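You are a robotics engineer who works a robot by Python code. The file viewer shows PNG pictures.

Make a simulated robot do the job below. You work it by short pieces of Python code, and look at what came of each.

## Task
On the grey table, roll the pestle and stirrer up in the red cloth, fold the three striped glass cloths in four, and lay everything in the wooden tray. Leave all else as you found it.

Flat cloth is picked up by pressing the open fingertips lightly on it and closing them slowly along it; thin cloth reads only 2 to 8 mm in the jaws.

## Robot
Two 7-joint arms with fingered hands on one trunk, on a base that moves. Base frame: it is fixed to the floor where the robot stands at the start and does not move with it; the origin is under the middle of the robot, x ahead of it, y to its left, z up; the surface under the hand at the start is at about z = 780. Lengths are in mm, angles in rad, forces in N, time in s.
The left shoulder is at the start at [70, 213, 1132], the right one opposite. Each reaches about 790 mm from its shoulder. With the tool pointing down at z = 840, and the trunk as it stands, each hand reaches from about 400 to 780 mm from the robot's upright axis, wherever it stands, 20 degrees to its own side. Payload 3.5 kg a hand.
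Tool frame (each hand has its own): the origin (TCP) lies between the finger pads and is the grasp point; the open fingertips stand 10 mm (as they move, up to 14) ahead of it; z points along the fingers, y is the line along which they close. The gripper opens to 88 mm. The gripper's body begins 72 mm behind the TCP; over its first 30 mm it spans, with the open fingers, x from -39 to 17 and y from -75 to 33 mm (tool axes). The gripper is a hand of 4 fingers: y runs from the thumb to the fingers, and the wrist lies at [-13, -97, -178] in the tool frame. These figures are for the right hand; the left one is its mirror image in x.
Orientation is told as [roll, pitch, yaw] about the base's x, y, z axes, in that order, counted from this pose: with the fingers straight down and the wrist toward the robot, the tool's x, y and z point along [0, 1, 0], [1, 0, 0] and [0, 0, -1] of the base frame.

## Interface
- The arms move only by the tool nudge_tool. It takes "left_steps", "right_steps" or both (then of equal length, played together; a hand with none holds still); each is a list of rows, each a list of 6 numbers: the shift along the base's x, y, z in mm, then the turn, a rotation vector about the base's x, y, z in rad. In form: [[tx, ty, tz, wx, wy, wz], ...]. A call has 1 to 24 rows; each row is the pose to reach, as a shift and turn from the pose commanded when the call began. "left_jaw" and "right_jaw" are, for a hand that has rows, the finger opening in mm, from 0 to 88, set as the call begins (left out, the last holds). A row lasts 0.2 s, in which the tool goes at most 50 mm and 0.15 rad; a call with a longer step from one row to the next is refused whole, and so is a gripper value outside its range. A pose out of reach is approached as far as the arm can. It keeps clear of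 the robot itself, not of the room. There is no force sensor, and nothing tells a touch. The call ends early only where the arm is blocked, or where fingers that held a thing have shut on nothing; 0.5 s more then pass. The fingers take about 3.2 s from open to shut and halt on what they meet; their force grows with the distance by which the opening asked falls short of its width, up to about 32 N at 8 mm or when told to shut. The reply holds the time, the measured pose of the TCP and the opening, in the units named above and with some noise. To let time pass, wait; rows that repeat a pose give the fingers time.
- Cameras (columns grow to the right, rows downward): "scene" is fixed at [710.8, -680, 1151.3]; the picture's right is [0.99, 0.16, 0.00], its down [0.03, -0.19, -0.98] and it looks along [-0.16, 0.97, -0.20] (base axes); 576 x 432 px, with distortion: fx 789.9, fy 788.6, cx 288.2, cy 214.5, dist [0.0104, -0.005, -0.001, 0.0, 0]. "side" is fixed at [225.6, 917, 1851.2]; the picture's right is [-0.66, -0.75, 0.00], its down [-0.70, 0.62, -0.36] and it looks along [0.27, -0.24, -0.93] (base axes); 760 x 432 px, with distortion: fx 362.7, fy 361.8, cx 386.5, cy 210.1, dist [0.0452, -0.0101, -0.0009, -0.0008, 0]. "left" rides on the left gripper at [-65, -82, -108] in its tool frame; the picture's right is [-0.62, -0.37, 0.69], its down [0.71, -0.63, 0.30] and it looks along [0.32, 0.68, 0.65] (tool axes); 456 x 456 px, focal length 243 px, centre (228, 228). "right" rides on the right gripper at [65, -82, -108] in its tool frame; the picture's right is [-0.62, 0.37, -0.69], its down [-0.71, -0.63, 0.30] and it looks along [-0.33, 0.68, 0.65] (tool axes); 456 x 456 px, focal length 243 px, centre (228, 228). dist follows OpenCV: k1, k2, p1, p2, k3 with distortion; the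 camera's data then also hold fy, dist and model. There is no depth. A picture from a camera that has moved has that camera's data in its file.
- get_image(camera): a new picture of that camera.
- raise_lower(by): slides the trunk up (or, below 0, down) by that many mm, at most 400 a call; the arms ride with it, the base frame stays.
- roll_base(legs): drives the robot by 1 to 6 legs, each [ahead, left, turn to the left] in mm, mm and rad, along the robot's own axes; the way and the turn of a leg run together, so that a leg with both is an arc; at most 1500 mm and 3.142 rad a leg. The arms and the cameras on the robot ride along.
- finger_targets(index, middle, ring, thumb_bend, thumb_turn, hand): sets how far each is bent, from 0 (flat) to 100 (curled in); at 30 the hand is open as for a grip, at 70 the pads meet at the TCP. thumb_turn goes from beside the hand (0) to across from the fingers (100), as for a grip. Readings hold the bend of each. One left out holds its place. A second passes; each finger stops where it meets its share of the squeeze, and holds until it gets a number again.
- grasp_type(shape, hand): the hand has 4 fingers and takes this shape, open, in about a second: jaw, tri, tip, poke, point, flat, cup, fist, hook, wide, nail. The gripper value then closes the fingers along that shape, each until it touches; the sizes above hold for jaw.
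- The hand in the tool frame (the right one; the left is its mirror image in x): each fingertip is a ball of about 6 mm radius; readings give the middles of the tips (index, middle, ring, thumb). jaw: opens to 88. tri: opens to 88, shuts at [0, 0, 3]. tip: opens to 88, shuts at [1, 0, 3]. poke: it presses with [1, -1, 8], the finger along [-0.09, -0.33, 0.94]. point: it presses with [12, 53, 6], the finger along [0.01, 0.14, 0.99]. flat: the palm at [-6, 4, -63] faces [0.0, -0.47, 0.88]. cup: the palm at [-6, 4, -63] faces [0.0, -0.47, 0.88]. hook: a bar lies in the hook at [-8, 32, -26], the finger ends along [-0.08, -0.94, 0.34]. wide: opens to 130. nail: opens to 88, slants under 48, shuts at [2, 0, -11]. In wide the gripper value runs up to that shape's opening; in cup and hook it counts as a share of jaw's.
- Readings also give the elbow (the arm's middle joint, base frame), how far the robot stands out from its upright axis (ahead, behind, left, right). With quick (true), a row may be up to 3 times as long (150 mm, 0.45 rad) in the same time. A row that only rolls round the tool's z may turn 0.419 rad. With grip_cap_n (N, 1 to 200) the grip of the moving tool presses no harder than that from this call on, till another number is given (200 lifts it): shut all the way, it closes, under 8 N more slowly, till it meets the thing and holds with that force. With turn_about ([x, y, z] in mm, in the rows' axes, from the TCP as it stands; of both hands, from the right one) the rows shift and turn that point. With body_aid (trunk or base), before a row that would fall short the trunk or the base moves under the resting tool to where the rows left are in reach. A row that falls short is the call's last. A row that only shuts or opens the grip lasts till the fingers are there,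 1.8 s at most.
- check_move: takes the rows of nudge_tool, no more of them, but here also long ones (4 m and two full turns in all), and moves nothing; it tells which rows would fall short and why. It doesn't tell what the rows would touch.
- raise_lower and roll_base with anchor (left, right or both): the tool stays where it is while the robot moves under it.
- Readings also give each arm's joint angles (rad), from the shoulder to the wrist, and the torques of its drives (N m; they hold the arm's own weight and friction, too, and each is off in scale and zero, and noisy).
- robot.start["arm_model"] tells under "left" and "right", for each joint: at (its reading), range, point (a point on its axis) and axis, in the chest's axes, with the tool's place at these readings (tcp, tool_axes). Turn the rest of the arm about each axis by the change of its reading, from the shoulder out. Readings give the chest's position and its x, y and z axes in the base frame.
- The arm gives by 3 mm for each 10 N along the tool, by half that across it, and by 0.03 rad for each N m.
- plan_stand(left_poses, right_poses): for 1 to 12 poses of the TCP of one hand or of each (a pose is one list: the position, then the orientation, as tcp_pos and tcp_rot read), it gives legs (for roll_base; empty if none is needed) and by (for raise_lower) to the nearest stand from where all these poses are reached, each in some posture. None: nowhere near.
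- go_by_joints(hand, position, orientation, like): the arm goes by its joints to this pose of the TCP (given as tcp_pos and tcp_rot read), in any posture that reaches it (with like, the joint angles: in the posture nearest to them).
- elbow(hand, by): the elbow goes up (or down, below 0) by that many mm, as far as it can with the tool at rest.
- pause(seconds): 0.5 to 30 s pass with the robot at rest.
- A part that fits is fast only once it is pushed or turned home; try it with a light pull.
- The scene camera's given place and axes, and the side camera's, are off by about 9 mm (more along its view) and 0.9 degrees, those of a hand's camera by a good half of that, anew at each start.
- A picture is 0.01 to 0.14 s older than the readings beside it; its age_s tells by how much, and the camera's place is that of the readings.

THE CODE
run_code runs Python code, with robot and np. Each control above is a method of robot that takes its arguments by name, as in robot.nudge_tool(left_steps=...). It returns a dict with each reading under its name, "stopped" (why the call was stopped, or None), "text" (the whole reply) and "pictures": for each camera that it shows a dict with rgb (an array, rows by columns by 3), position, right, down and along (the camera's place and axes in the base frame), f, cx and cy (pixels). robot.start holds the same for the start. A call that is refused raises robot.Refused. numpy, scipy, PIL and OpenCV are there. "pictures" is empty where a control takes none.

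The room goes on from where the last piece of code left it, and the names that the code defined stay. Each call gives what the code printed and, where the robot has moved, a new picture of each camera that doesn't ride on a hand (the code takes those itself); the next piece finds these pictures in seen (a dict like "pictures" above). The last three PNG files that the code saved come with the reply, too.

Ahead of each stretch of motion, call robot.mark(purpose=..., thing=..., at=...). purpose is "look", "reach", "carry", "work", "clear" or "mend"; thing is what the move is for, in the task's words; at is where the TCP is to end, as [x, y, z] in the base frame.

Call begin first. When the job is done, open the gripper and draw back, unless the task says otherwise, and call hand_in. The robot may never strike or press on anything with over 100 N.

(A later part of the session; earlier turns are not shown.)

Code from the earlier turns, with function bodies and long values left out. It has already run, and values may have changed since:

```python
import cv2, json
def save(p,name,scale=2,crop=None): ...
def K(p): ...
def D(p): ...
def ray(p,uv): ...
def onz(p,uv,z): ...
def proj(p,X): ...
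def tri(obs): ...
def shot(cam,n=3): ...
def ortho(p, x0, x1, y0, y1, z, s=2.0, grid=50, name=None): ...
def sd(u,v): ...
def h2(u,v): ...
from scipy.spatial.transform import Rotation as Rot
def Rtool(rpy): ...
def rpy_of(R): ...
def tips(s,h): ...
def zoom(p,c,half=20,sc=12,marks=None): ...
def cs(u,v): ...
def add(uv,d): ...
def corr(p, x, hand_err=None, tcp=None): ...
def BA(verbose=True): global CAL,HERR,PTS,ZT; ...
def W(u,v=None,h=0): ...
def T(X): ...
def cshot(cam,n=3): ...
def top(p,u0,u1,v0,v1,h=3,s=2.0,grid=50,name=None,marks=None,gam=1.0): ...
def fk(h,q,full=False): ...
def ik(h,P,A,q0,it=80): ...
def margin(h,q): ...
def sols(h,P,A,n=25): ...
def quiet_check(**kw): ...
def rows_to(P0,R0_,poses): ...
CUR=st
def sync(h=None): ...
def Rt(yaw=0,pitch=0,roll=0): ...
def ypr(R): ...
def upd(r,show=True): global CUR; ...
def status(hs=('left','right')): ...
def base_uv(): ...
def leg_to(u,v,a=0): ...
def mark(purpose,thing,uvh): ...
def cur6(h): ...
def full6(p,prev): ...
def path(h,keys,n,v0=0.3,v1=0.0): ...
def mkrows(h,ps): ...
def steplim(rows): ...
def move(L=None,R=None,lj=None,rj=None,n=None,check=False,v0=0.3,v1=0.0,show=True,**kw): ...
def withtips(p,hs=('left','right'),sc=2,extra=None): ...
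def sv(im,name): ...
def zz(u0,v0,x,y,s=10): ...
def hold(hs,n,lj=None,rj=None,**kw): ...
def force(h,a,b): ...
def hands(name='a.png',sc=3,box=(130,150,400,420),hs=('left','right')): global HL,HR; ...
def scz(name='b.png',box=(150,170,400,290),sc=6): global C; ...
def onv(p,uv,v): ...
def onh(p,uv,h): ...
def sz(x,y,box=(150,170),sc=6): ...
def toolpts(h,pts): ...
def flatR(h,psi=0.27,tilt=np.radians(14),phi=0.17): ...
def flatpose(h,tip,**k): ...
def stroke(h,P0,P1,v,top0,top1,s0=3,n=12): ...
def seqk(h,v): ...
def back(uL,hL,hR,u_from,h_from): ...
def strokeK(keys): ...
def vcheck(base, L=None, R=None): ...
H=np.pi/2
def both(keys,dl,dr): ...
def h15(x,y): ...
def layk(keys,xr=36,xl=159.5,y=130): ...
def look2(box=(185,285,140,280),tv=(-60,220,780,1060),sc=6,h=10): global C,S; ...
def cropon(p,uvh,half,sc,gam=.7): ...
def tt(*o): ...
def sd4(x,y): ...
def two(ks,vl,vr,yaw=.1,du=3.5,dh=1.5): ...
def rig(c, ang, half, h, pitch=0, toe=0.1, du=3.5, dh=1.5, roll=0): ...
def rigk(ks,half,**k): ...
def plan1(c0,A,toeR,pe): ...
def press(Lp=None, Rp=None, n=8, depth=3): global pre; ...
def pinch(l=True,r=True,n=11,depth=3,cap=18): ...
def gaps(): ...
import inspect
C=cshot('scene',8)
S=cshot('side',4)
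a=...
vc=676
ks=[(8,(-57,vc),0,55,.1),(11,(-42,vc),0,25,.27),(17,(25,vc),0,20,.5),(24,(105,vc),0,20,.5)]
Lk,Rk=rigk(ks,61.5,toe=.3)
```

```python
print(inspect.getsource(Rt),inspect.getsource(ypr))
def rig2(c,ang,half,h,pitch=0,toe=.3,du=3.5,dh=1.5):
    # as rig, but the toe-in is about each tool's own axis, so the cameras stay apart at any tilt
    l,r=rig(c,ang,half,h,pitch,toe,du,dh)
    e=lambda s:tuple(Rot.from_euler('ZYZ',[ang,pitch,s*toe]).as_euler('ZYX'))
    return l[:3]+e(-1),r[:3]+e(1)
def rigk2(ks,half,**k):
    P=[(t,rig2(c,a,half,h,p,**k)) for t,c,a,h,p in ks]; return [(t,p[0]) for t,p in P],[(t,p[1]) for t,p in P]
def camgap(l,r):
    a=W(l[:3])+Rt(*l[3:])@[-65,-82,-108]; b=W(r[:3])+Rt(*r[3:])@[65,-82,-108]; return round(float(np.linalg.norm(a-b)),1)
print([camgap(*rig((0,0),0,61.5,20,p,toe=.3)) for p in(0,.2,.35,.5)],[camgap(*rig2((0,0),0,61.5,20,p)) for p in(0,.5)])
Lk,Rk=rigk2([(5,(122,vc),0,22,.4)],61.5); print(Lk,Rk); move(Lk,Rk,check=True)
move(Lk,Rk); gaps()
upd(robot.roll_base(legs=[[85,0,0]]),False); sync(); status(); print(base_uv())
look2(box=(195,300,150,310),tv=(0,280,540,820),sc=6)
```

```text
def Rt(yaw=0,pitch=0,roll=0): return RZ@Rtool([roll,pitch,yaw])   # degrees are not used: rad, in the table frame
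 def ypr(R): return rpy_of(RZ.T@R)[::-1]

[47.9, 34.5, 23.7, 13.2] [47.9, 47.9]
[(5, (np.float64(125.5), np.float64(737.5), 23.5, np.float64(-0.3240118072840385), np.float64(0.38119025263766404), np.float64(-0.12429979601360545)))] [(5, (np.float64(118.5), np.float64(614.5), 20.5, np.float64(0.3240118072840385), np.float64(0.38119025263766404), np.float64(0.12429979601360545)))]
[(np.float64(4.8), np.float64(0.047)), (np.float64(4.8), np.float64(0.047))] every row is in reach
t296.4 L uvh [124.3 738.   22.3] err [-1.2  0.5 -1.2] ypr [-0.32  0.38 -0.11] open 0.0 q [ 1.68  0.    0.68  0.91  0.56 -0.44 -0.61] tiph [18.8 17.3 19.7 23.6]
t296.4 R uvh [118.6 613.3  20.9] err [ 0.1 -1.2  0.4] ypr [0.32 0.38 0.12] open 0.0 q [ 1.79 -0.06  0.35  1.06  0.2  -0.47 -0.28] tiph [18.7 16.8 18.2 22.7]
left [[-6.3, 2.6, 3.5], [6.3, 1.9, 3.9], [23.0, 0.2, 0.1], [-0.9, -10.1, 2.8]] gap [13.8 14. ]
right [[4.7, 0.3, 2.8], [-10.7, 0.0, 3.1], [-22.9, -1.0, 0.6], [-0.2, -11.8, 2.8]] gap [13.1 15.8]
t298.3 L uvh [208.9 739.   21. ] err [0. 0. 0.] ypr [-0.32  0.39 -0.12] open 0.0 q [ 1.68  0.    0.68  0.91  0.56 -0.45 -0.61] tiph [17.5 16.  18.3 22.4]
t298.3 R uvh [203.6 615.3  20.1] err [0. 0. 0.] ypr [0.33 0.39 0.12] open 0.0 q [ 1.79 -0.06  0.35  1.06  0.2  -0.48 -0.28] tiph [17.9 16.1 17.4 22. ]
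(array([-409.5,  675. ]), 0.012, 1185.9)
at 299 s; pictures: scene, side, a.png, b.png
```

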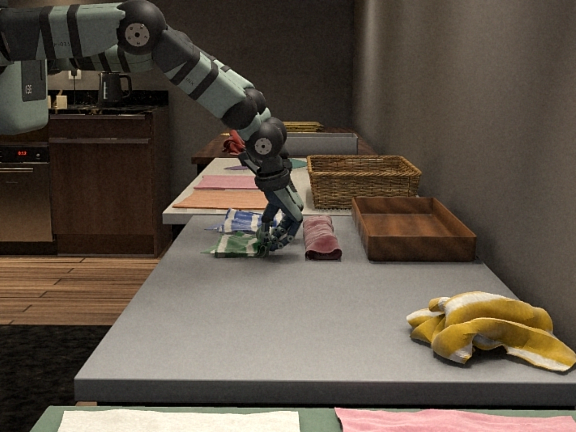

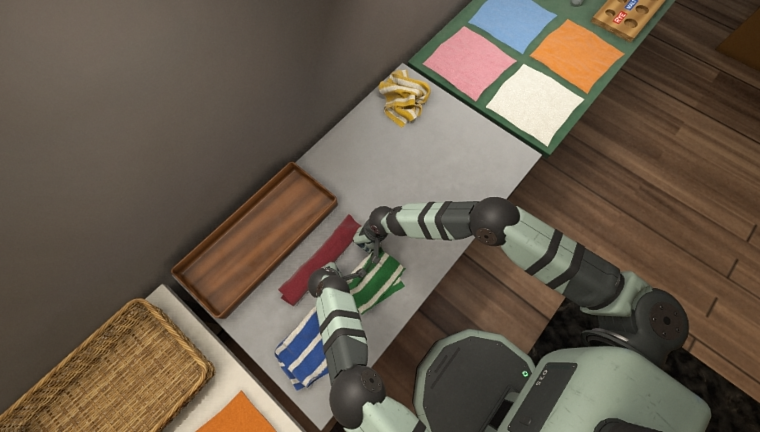

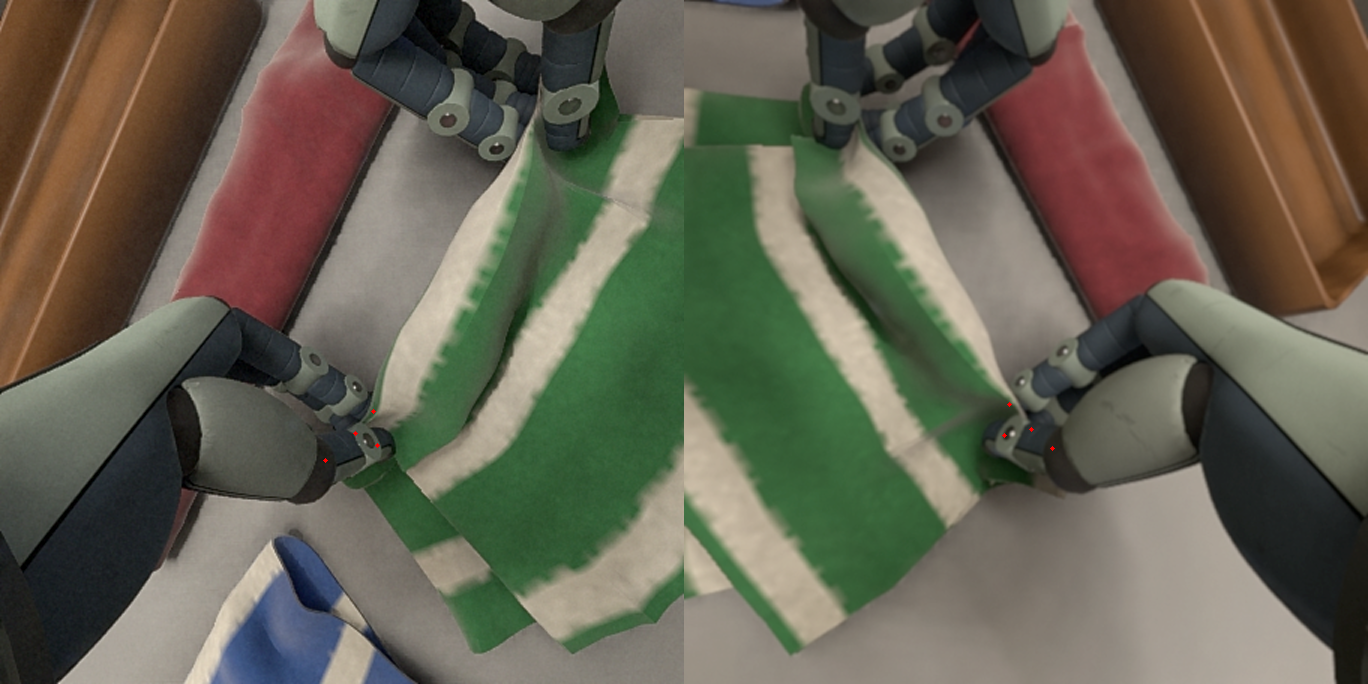

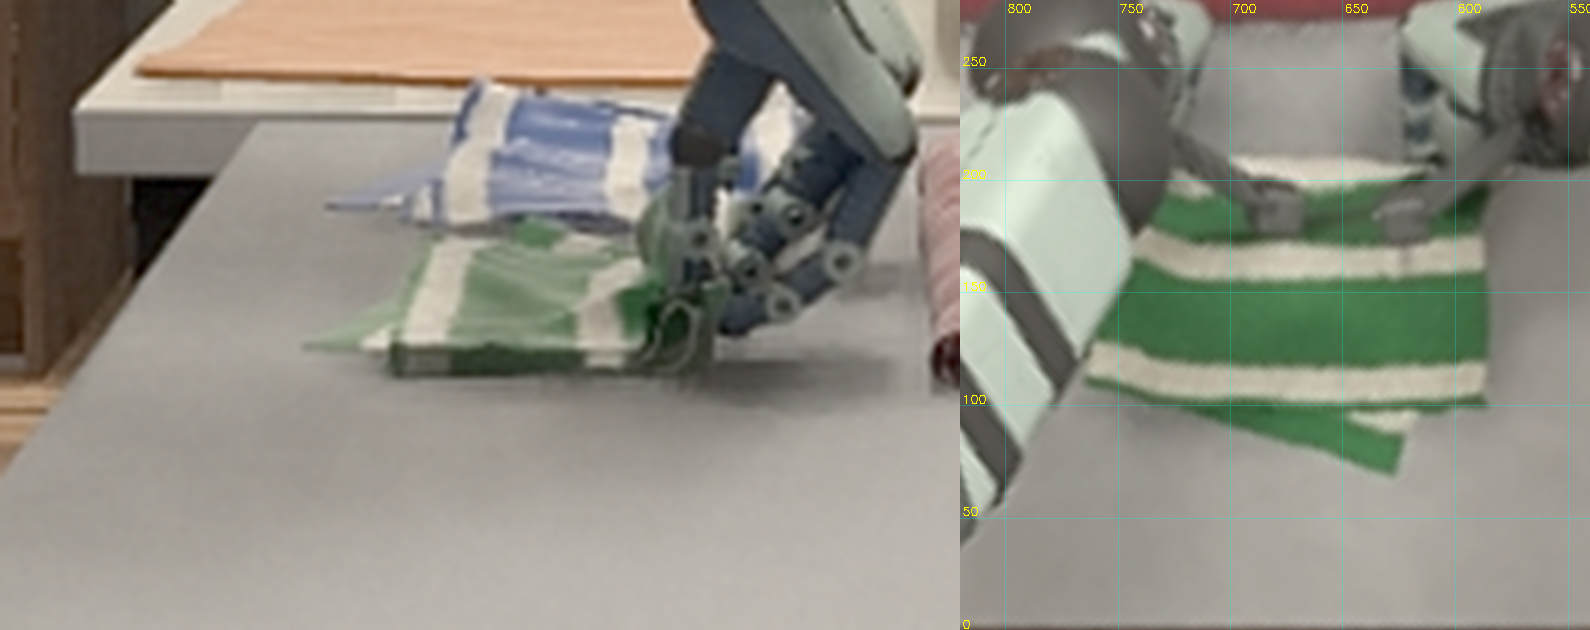

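```python
mark('clear','green striped glass cloth',(200,590,95))
Lk,Rk=rigk2([(3,(209,677),0,26,.35),(7,(219,677),0,48,.22)],62)
Lk+=[(13,(200,790,100,-.3,0,0))]; Rk+=[(13,(160,560,90,.3,0,0))]
move(Lk,Rk,check=True); move(Lk,Rk,lj=30,rj=30)
look2(box=(195,300,170,330),tv=(0,280,540,820),sc=6)
sv(np.hstack([top(p,30,260,560,830,5,3,grid=20,gam=.8) for p in(HL,HR)]),'c.png')
```

```text
[(np.float64(17.5), np.float64(0.048)), (np.float64(21.1), np.float64(0.048))] every row is in reach
t302.2 L uvh [201.3 789.4 101.3] err [ 1.3 -0.6  1.3] ypr [-0.3 -0.  -0. ] open 30.2 q [ 2.02  0.33  0.66  1.64  0.42  0.19 -0.59] tiph [ 98.   98.  101.4  98.1]
t302.2 R uvh [159.2 560.2  89.1] err [-0.8  0.2 -0.9] ypr [ 0.3 -0.   0. ] open 31.1 q [ 2.19  0.13  0.28  1.86  0.11  0.3  -0.33] tiph [86.2 85.5 89.4 86. ]
at 302 s; pictures: scene, side, a.png, b.png, c.png
```

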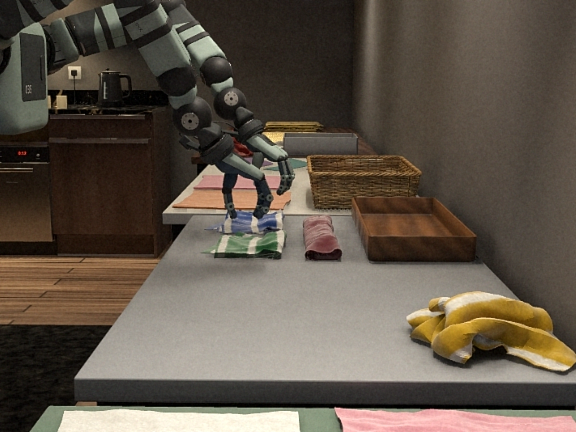

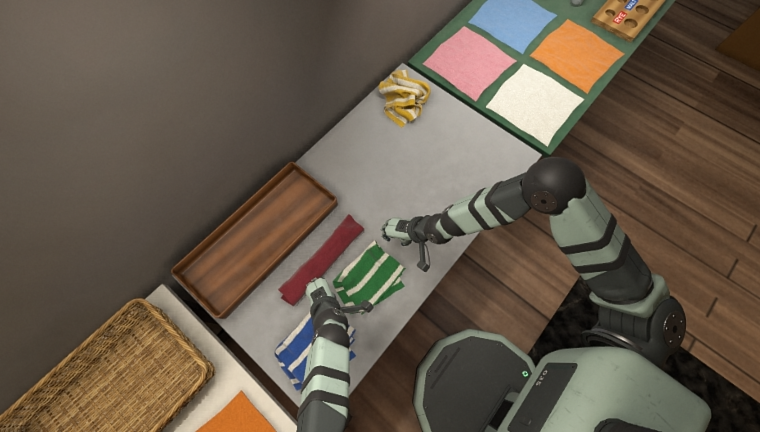

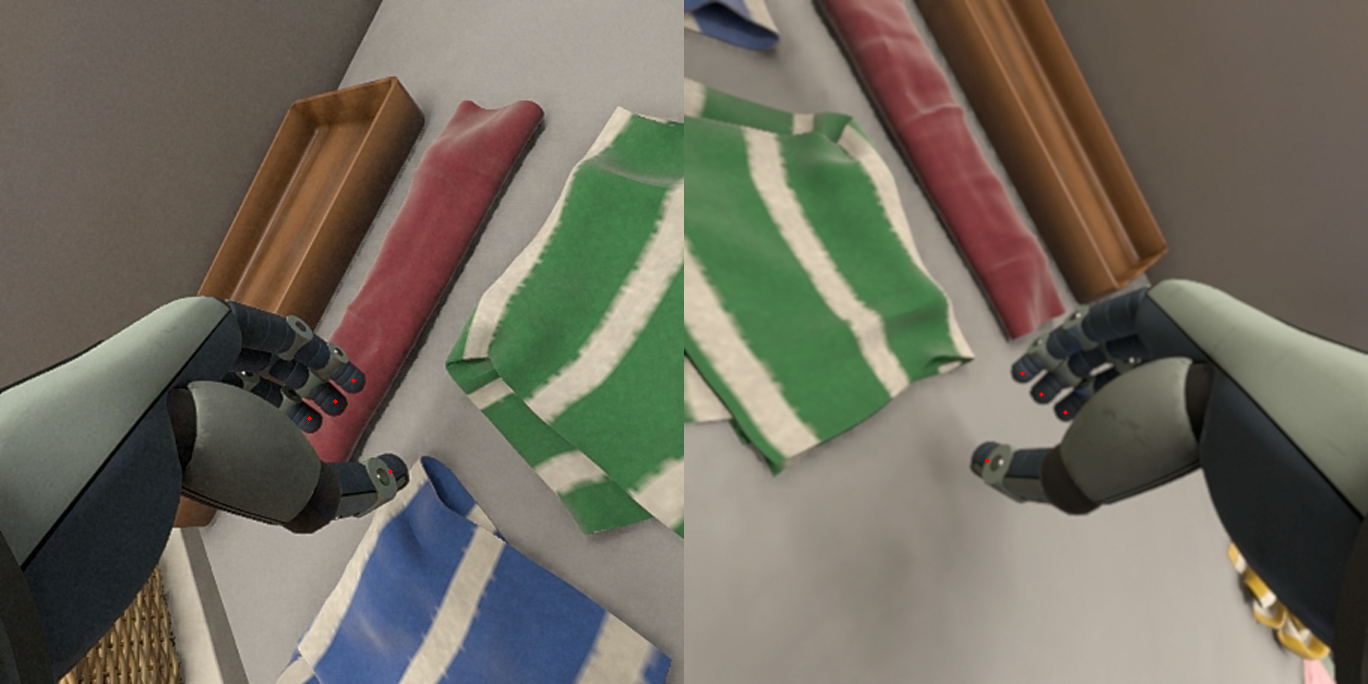

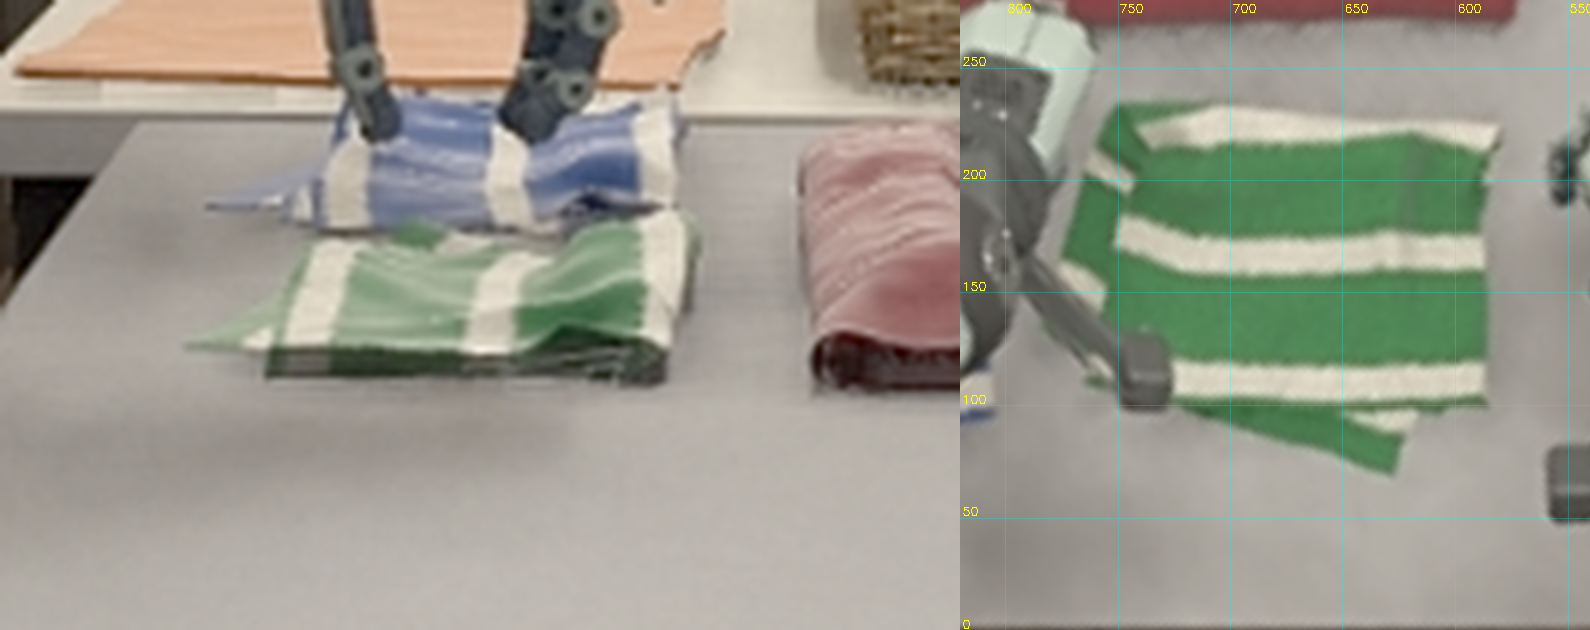

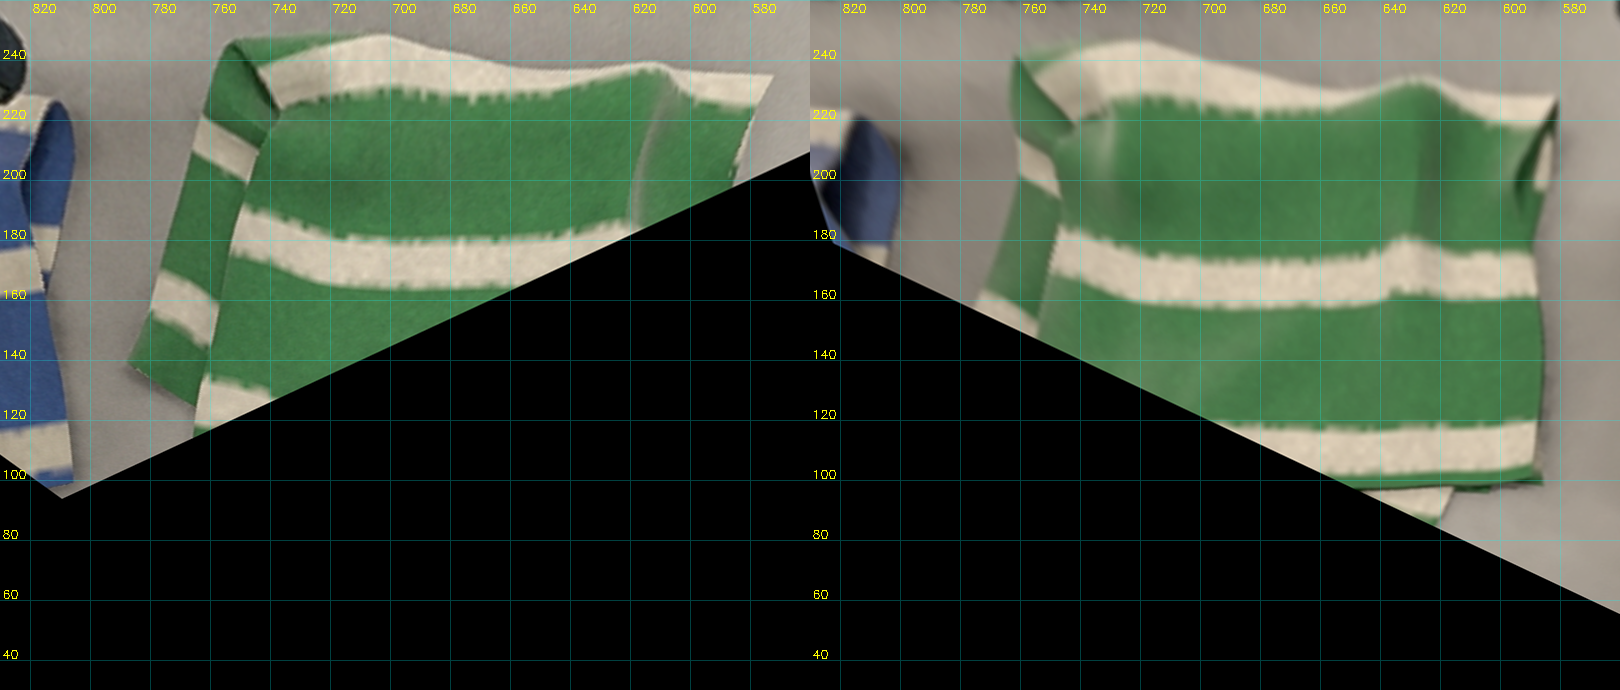

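```python
mark('mend','green striped glass cloth',(96,613.5,9))
Lk=[(12,(96,613.5,42,-.88,-.02,0))]; Rk=[(10,(190,430,110,.3,0,0))]
move(Lk,Rk,check=True)
upd(robot.grasp_type(shape='tip',hand='left'),False); print(CUR['left_fingertips'])
move(Lk,Rk,lj=36)
tl=T(tips(CUR,'left')); print(tl.round(1),CUR['left_fingertips'])
hands(sc=1.5,box=(0,0,456,456)); S=cshot('side',4)
sv(np.hstack([top(p,40,240,560,760,4,4,grid=20,gam=.8,marks=tl) for p in(HL,HR)]),'b.png')
```

```text
[(np.float64(25.3), np.float64(0.069)), (np.float64(19.2), np.float64(0.0))] every row is in reach
[[-1.3, 48.8, 1.9], [8.0, -1.7, -37.0], [21.1, -6.7, -44.3], [-0.4, -49.1, 1.8]]
t306.7 L uvh [ 98.2 613.4  43.3] err [ 2.2 -0.1  1.3] ypr [-0.88 -0.03  0.  ] open 35.8 q [ 1.86  0.03  0.72  1.69  0.2   0.27 -0.87] tiph [40.8 82.3 88.8 39.8]
t306.7 R uvh [189.7 430.4 108.5] err [-0.3  0.4 -1.5] ypr [ 0.3 -0.   0. ] open 31.1 q [ 2.24  0.38  0.06  1.73 -0.1   0.08 -0.62] tiph [105.6 104.8 108.7 105.4]
[[113.5 594.4  40.8]
 [100.6 621.7  82.3]
 [109.5 632.2  88.8]
 [ 83.1 631.7  39.8]] [[-0.3, 24.3, 3.2], [7.2, -3.7, -39.1], [20.7, -5.9, -45.7], [0.1, -23.8, 2.8]]
at 307 s; pictures: scene, side, a.png, b.png
```

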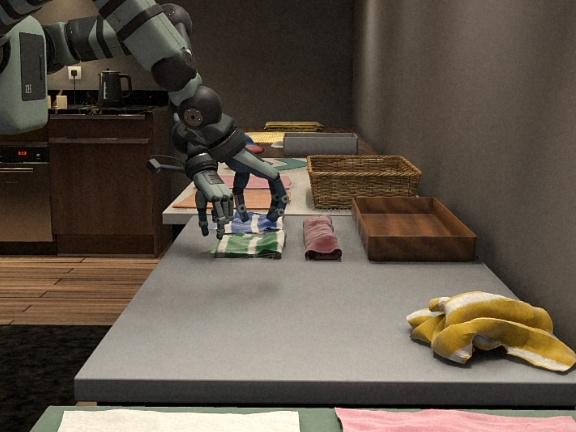

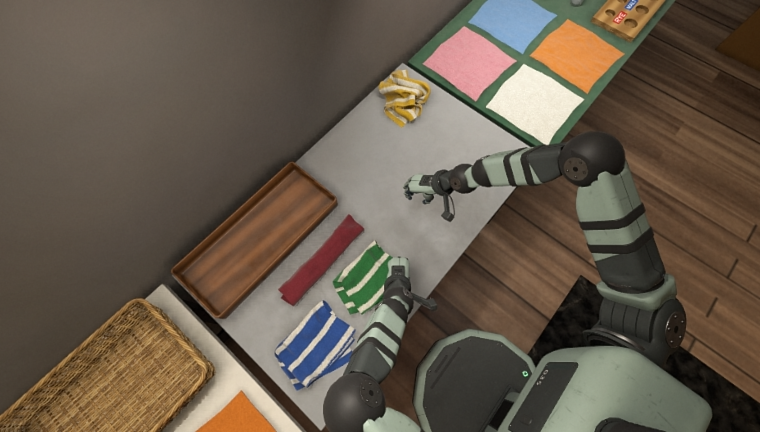

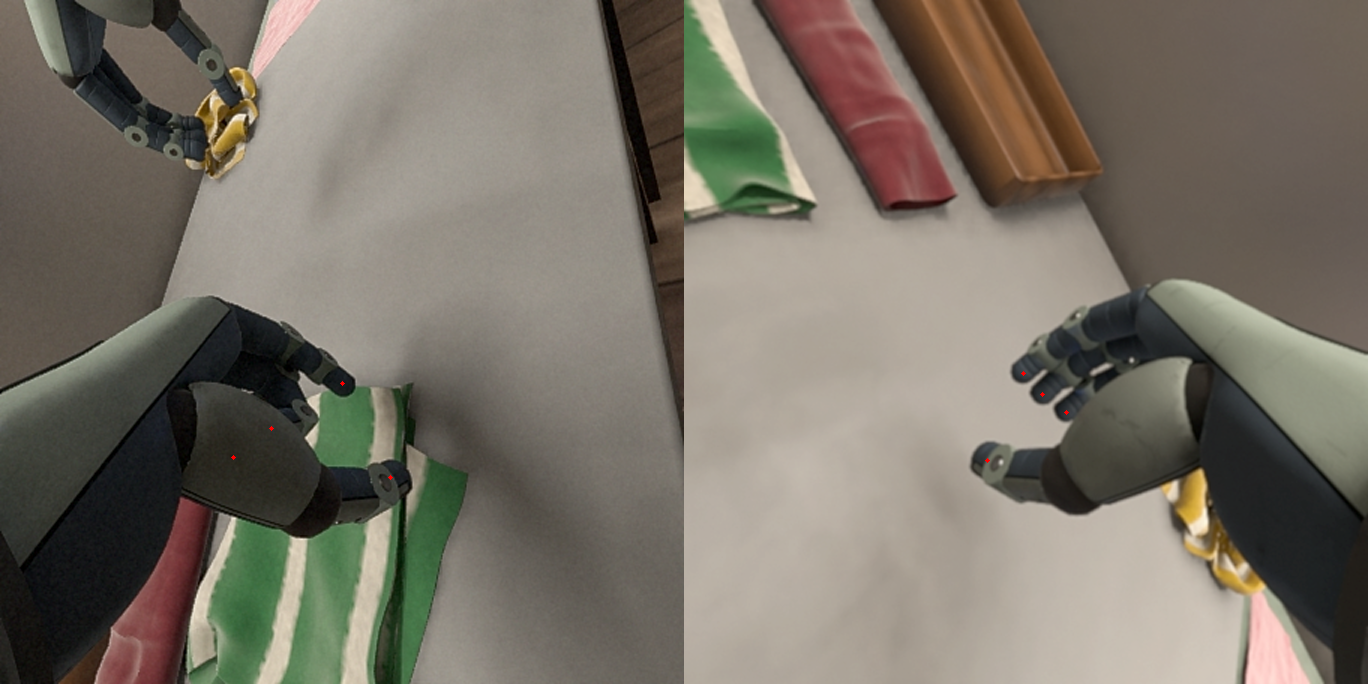

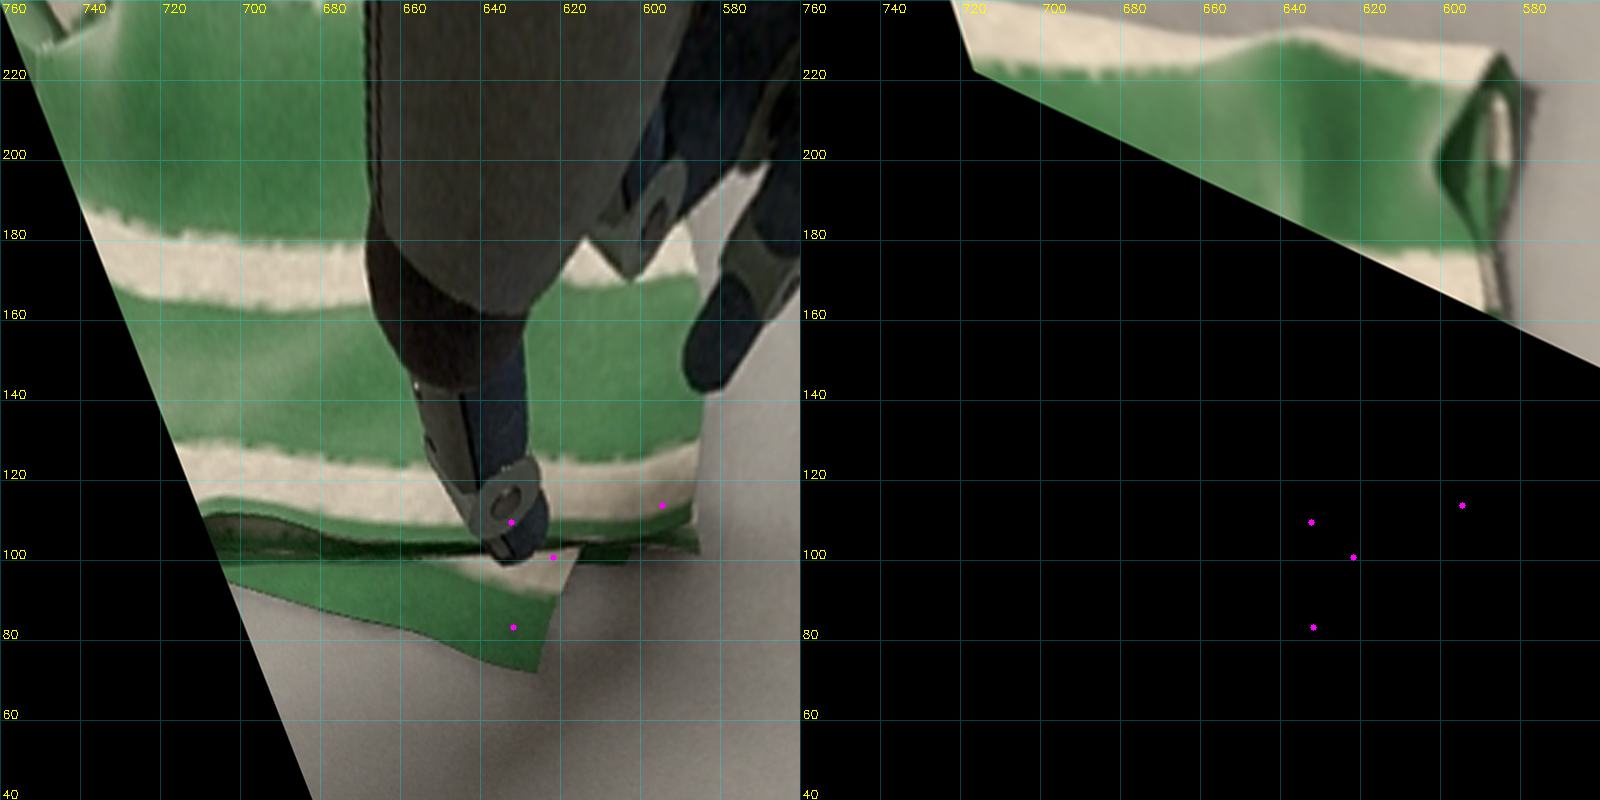

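```python
sync(); pre=CUR
move([(6,(95.5,613.5,9.5,-.95,-.01,0))],None)
print(force('left',pre,CUR)[0],T(tips(CUR,'left')).round(1))
A0=cshot('left',2)
move([(1,(None,None,T(CUR['left_tcp_pos'])[2]-2.5))],None,lj=8,n=7,grip_cap_n=18)
print(force('left',pre,CUR)[0],T(tips(CUR,'left')).round(1))
A1=cshot('left',2); S=cshot('side',4); C=cshot('scene',6)
sv(np.hstack([cv2.resize(p['rgb'][150:456,150:400],None,fx=3,fy=3,interpolation=cv2.INTER_CUBIC) for p in(A0,A1)]),'a.png')
sv(np.hstack([top(A1,40,240,560,760,4,4,grid=20,gam=.8),top(S,40,260,560,800,6,800/220,grid=20,gam=.7)]),'b.png')
```

```text
t308.4 L uvh [ 95.4 613.1  11.8] err [-0.1 -0.4  2.3] ypr [-0.95 -0.02 -0.  ] open 35.0 q [ 1.77  0.02  0.69  1.6   0.14  0.23 -0.98] tiph [ 9.2 50.8 57.4  8.3]
[ 0.9 -0.4  4.5] [[109.2 594.5   9.2]
 [ 98.8 620.9  50.8]
 [108.4 630.6  57.4]
 [ 81.6 634.    8.3]]
t311.1 L uvh [ 95.2 613.6  11.5] err [-0.3  0.1  2.2] ypr [-0.95 -0.02 -0.  ] open 7.6 q [ 1.77  0.02  0.69  1.61  0.14  0.23 -0.98] tiph [ 9.  52.2 59.6  9.8]
[0.1 0.2 4.4] [[ 98.9 606.2   9. ]
 [ 98.8 620.4  52.2]
 [108.3 631.8  59.6]
 [ 88.9 620.8   9.8]]
at 311 s; pictures: scene, side, a.png, b.png
```

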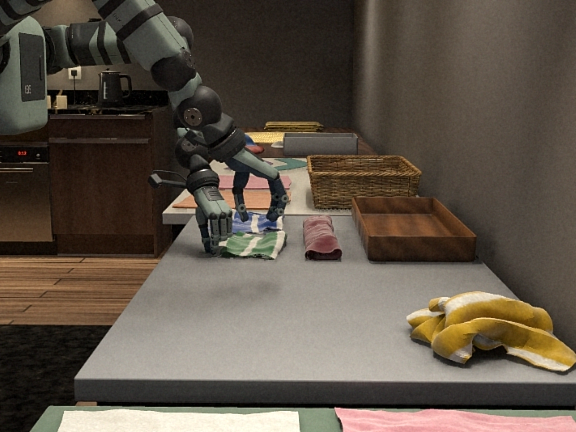

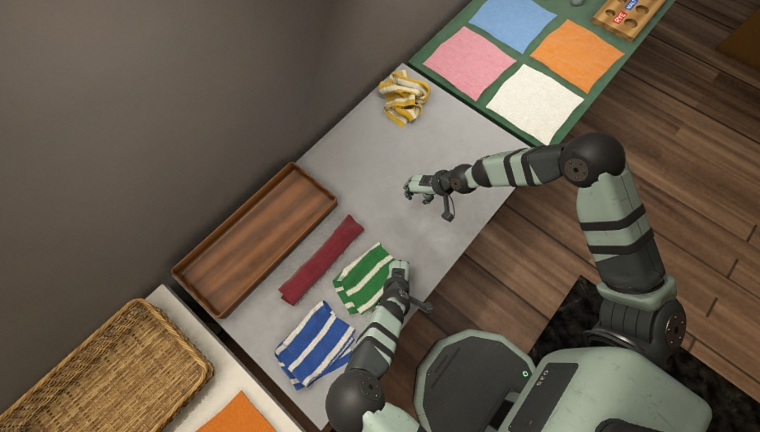

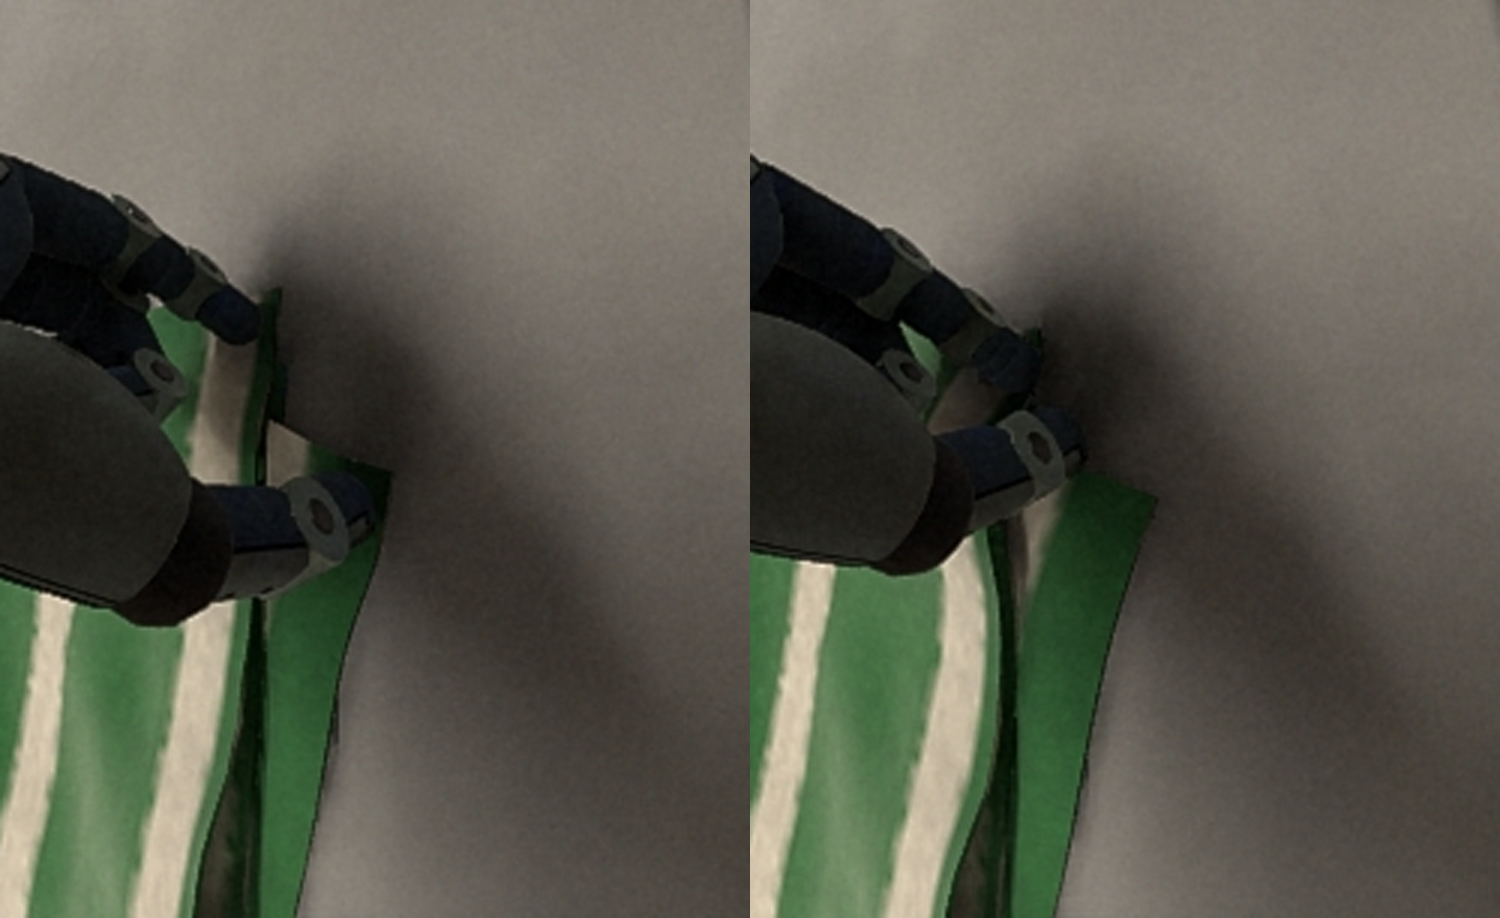

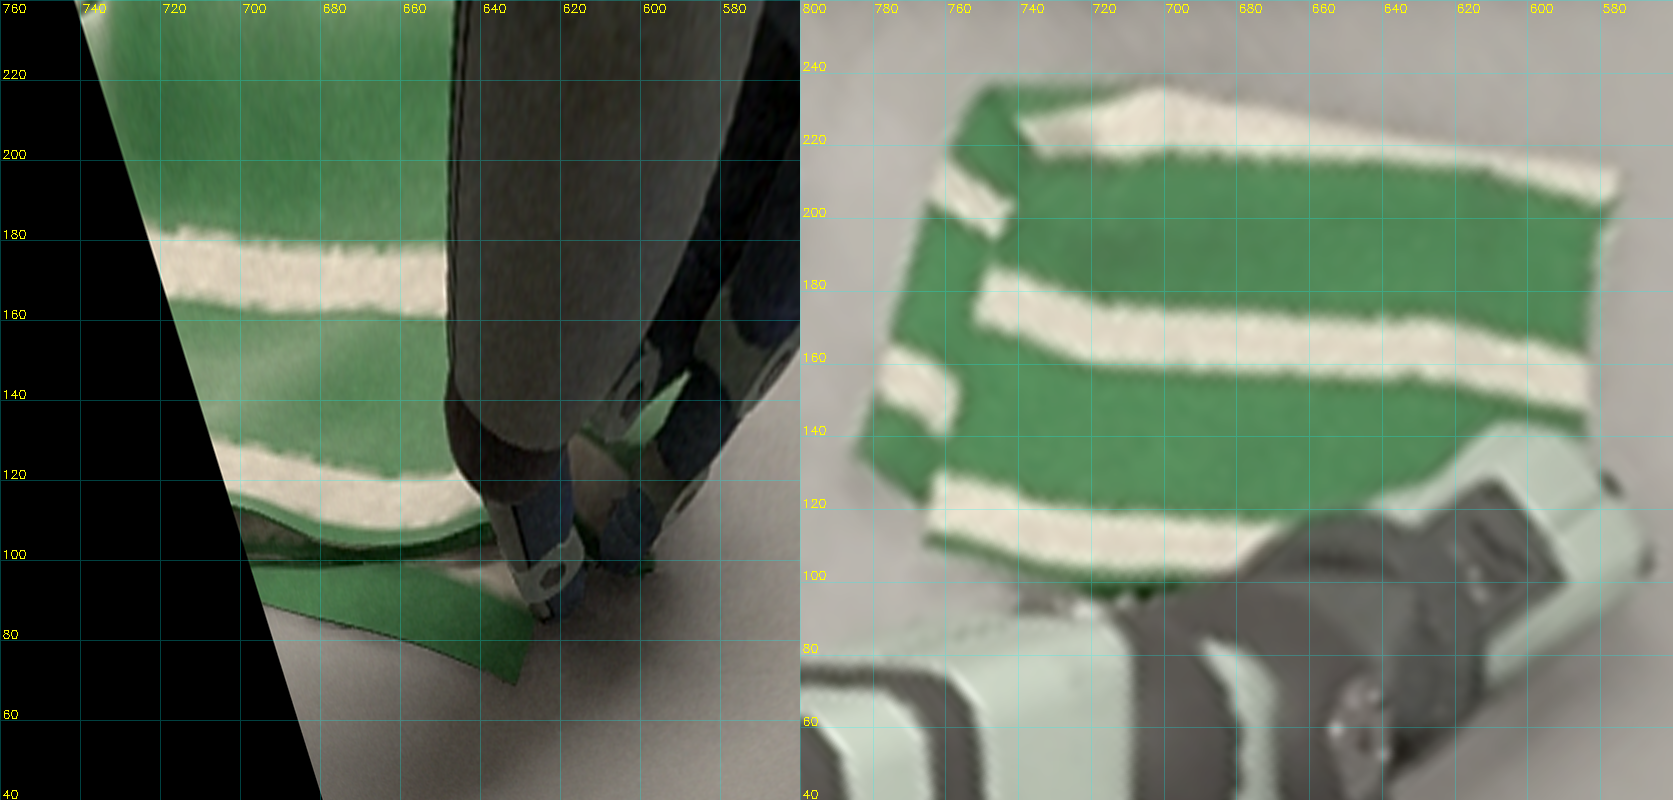

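```python
for h in('left','right'):
    print(h,[np.round(j['range'],2).tolist() for j in robot.start['arm_model'][h]['joints']] if 'joints' in robot.start['arm_model'][h] else robot.start['arm_model'][h].keys())
for bu in(-410,-450,-500,-560):
  for dz in(0,-100):
    for p in(-.8,-1.05,-1.3):
        l_,r_=rig2((-20,675),0,80,0,p,toe=0)
        print(bu,dz,p,vcheck((bu,675,dz),[l_],[r_])[:150].replace('\n',' '))
```

```text
left dict_keys(['at', 'range', 'point', 'axis', 'slides', 'tcp', 'tool_axes'])
right dict_keys(['at', 'range', 'point', 'axis', 'slides', 'tcp', 'tool_axes'])
-410 0 -0.8 every row is in reach
-410 0 -1.05 every row is in reach
-410 0 -1.3 every row is in reach
-410 -100 -0.8 left hand would fall short: row 1 (row 1: joint 6 at its end (1 is at the shoulder); short by 21.0 mm and 0.122 rad; no clear posture reaches the last
-410 -100 -1.05 left hand would fall short: row 1 (row 1: joint 6 at its end (1 is at the shoulder); short by 46.0 mm and 0.314 rad; no clear posture reaches the last
-410 -100 -1.3 left hand would fall short: row 1 (row 1: joint 5, 7 at its end (1 is at the shoulder); short by 76.0 mm and 0.559 rad; the last pose is in reach with
-450 0 -0.8 every row is in reach
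-450 0 -1.05 every row is in reach
-450 0 -1.3 every row is in reach
-450 -100 -0.8 left hand would fall short: row 1 (row 1: joint 6 at its end (1 is at the shoulder); short by 4.0 mm and 0.017 rad; the last pose is in reach with the
-450 -100 -1.05 left hand would fall short: row 1 (row 1: joint 6 at its end (1 is at the shoulder); short by 31.0 mm and 0.227 rad; the last pose is in reach with th
-450 -100 -1.3 every row is in reach
-500 0 -0.8 every row is in reach
-500 0 -1.05 every row is in reach
-500 0 -1.3 every row is in reach
-500 -100 -0.8 every row is in reach
-500 -100 -1.05 every row is in reach
-500 -100 -1.3 every row is in reach
-560 0 -0.8 every row is in reach
-560 0 -1.05 every row is in reach
-560 0 -1.3 every row is in reach
-560 -100 -0.8 every row is in reach
-560 -100 -1.05 every row is in reach
-560 -100 -1.3 every row is in reach
at 311 s; pictures: scene, side
```

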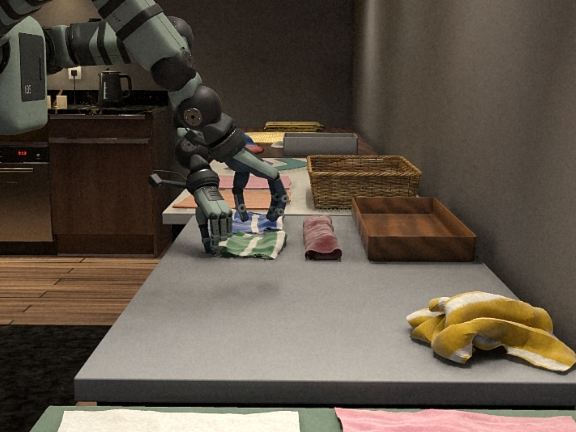

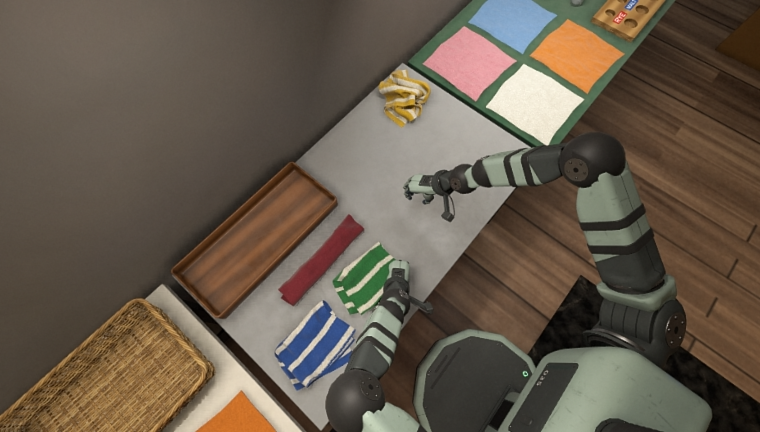

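```python
mark('mend','green striped glass cloth',(158,672,11))
Lk=[(4,(None,None,9.5)),(7,(103,620,36,-1.05)),(15,(158,672,40,-H,-.02)),(20,(158,672,10.5))]
move(Lk,None,check=True)
move(Lk,None,lj=88)
print(force('left',pre,CUR)[0],T(tips(CUR,'left')).round(1))
look2(box=(195,300,170,330),tv=(0,280,540,820),sc=6)
```

```text
[(np.float64(13.1), np.float64(0.088))] every row is in reach
t317.9 L uvh [158.2 672.2  12.3] err [0.2 0.2 1.8] ypr [-1.57 -0.02  0.  ] open 87.9 q [ 1.68  0.05  0.51  1.09 -0.19 -0.58 -1.48] tiph [11.3 52.3 58.9 10.3]
[-0.3 -0.9  1.8] [[157.4 621.7  11.3]
 [165.  676.5  52.3]
 [178.7 679.3  58.9]
 [158.6 723.7  10.3]]
at 318 s; pictures: scene, side, a.png, b.png
```

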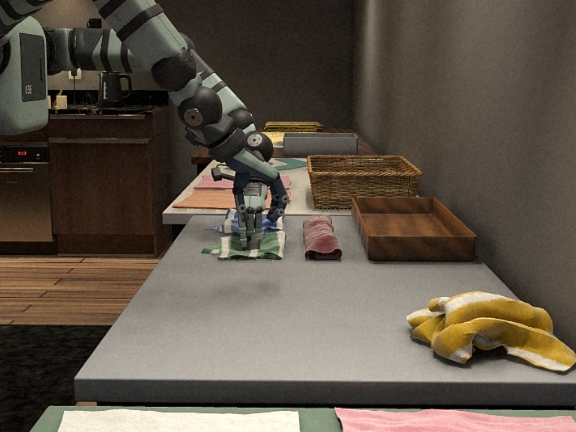

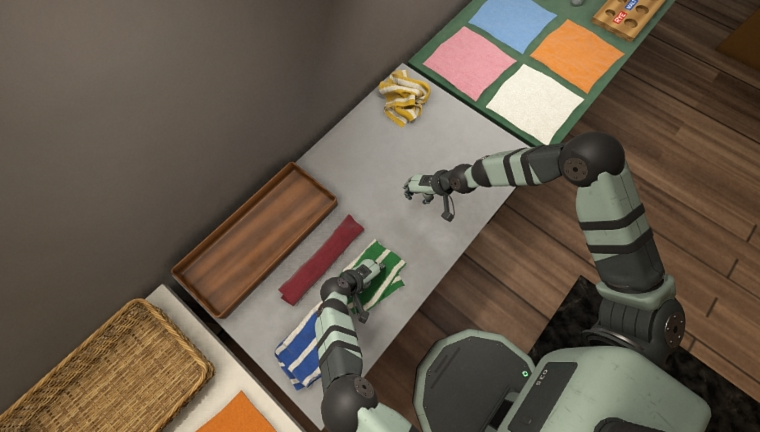

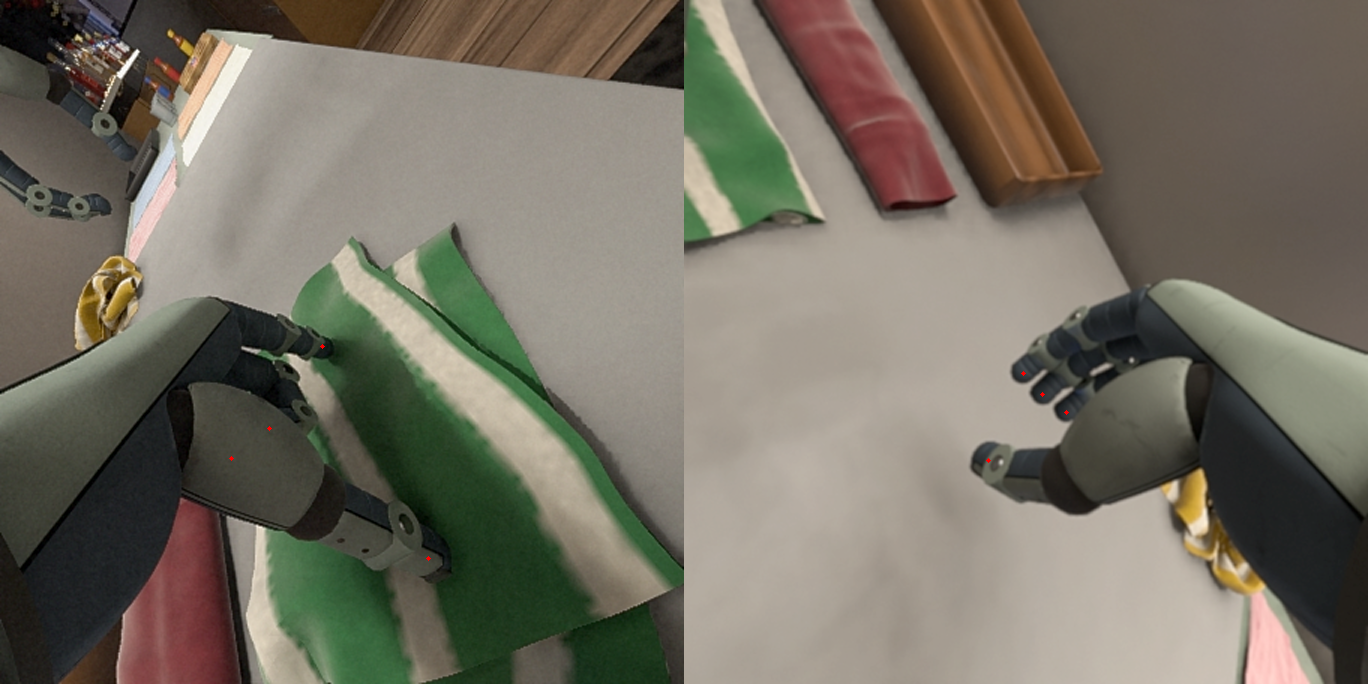

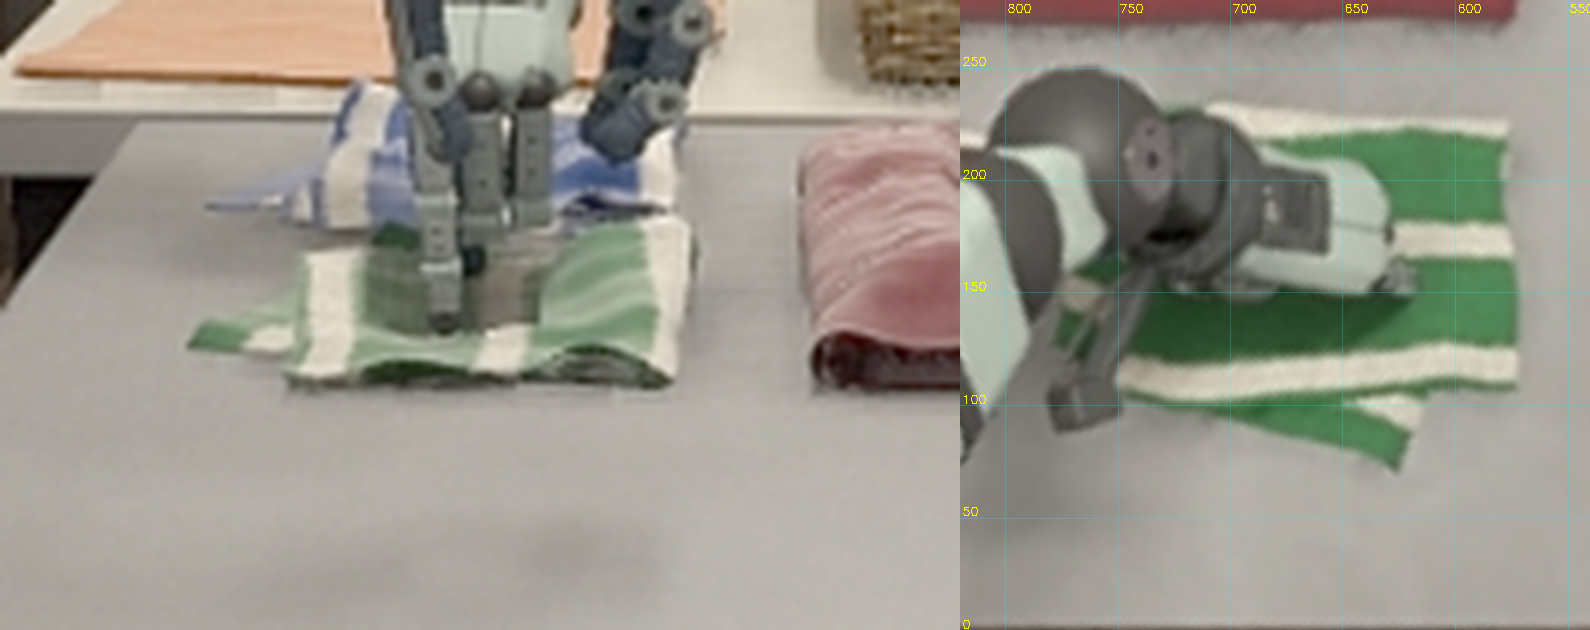

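```python
mark('mend','green striped glass cloth',(25,672,11))
move([(2,(156,672,9.0))],None)
upd(robot.roll_base(legs=[[-118,0,0]]),False); status(); print(base_uv())
print(force('left',pre,CUR)[0],T(tips(CUR,'left')).round(1))
look2(box=(195,300,110,270),tv=(-100,180,540,820),sc=6)
```

```text
t318.8 L uvh [156.8 672.1  11.6] err [0.8 0.1 2.6] ypr [-1.57 -0.02  0.  ] open 87.9 q [ 1.68  0.05  0.5   1.1  -0.19 -0.57 -1.48] tiph [10.4 51.7 58.3 10.2]
t320.6 L uvh [ 42.3 673.2  11.4] err [-113.7    1.2    2.4] ypr [-1.57 -0.01  0.01] open 79.5 q [ 1.68  0.05  0.5   1.09 -0.19 -0.57 -1.48] tiph [10.2 51.5 58.1  9.6]
t320.6 R uvh [ 74.  430.  108.8] err [-115.7   -0.3    0.3] ypr [ 0.3 -0.   0. ] open 31.1 q [ 2.24  0.38  0.06  1.73 -0.1   0.08 -0.62] tiph [105.9 105.1 109.  105.7]
(array([-519.7,  677.4]), 0.012, 1185.4)
[-0.5 -0.3  0.7] [[ 41.7 622.8  10.2]
 [ 49.  677.4  51.5]
 [ 62.6 680.2  58.1]
 [ 43.4 721.5   9.6]]
at 330 s; pictures: scene, side, a.png, b.png
```

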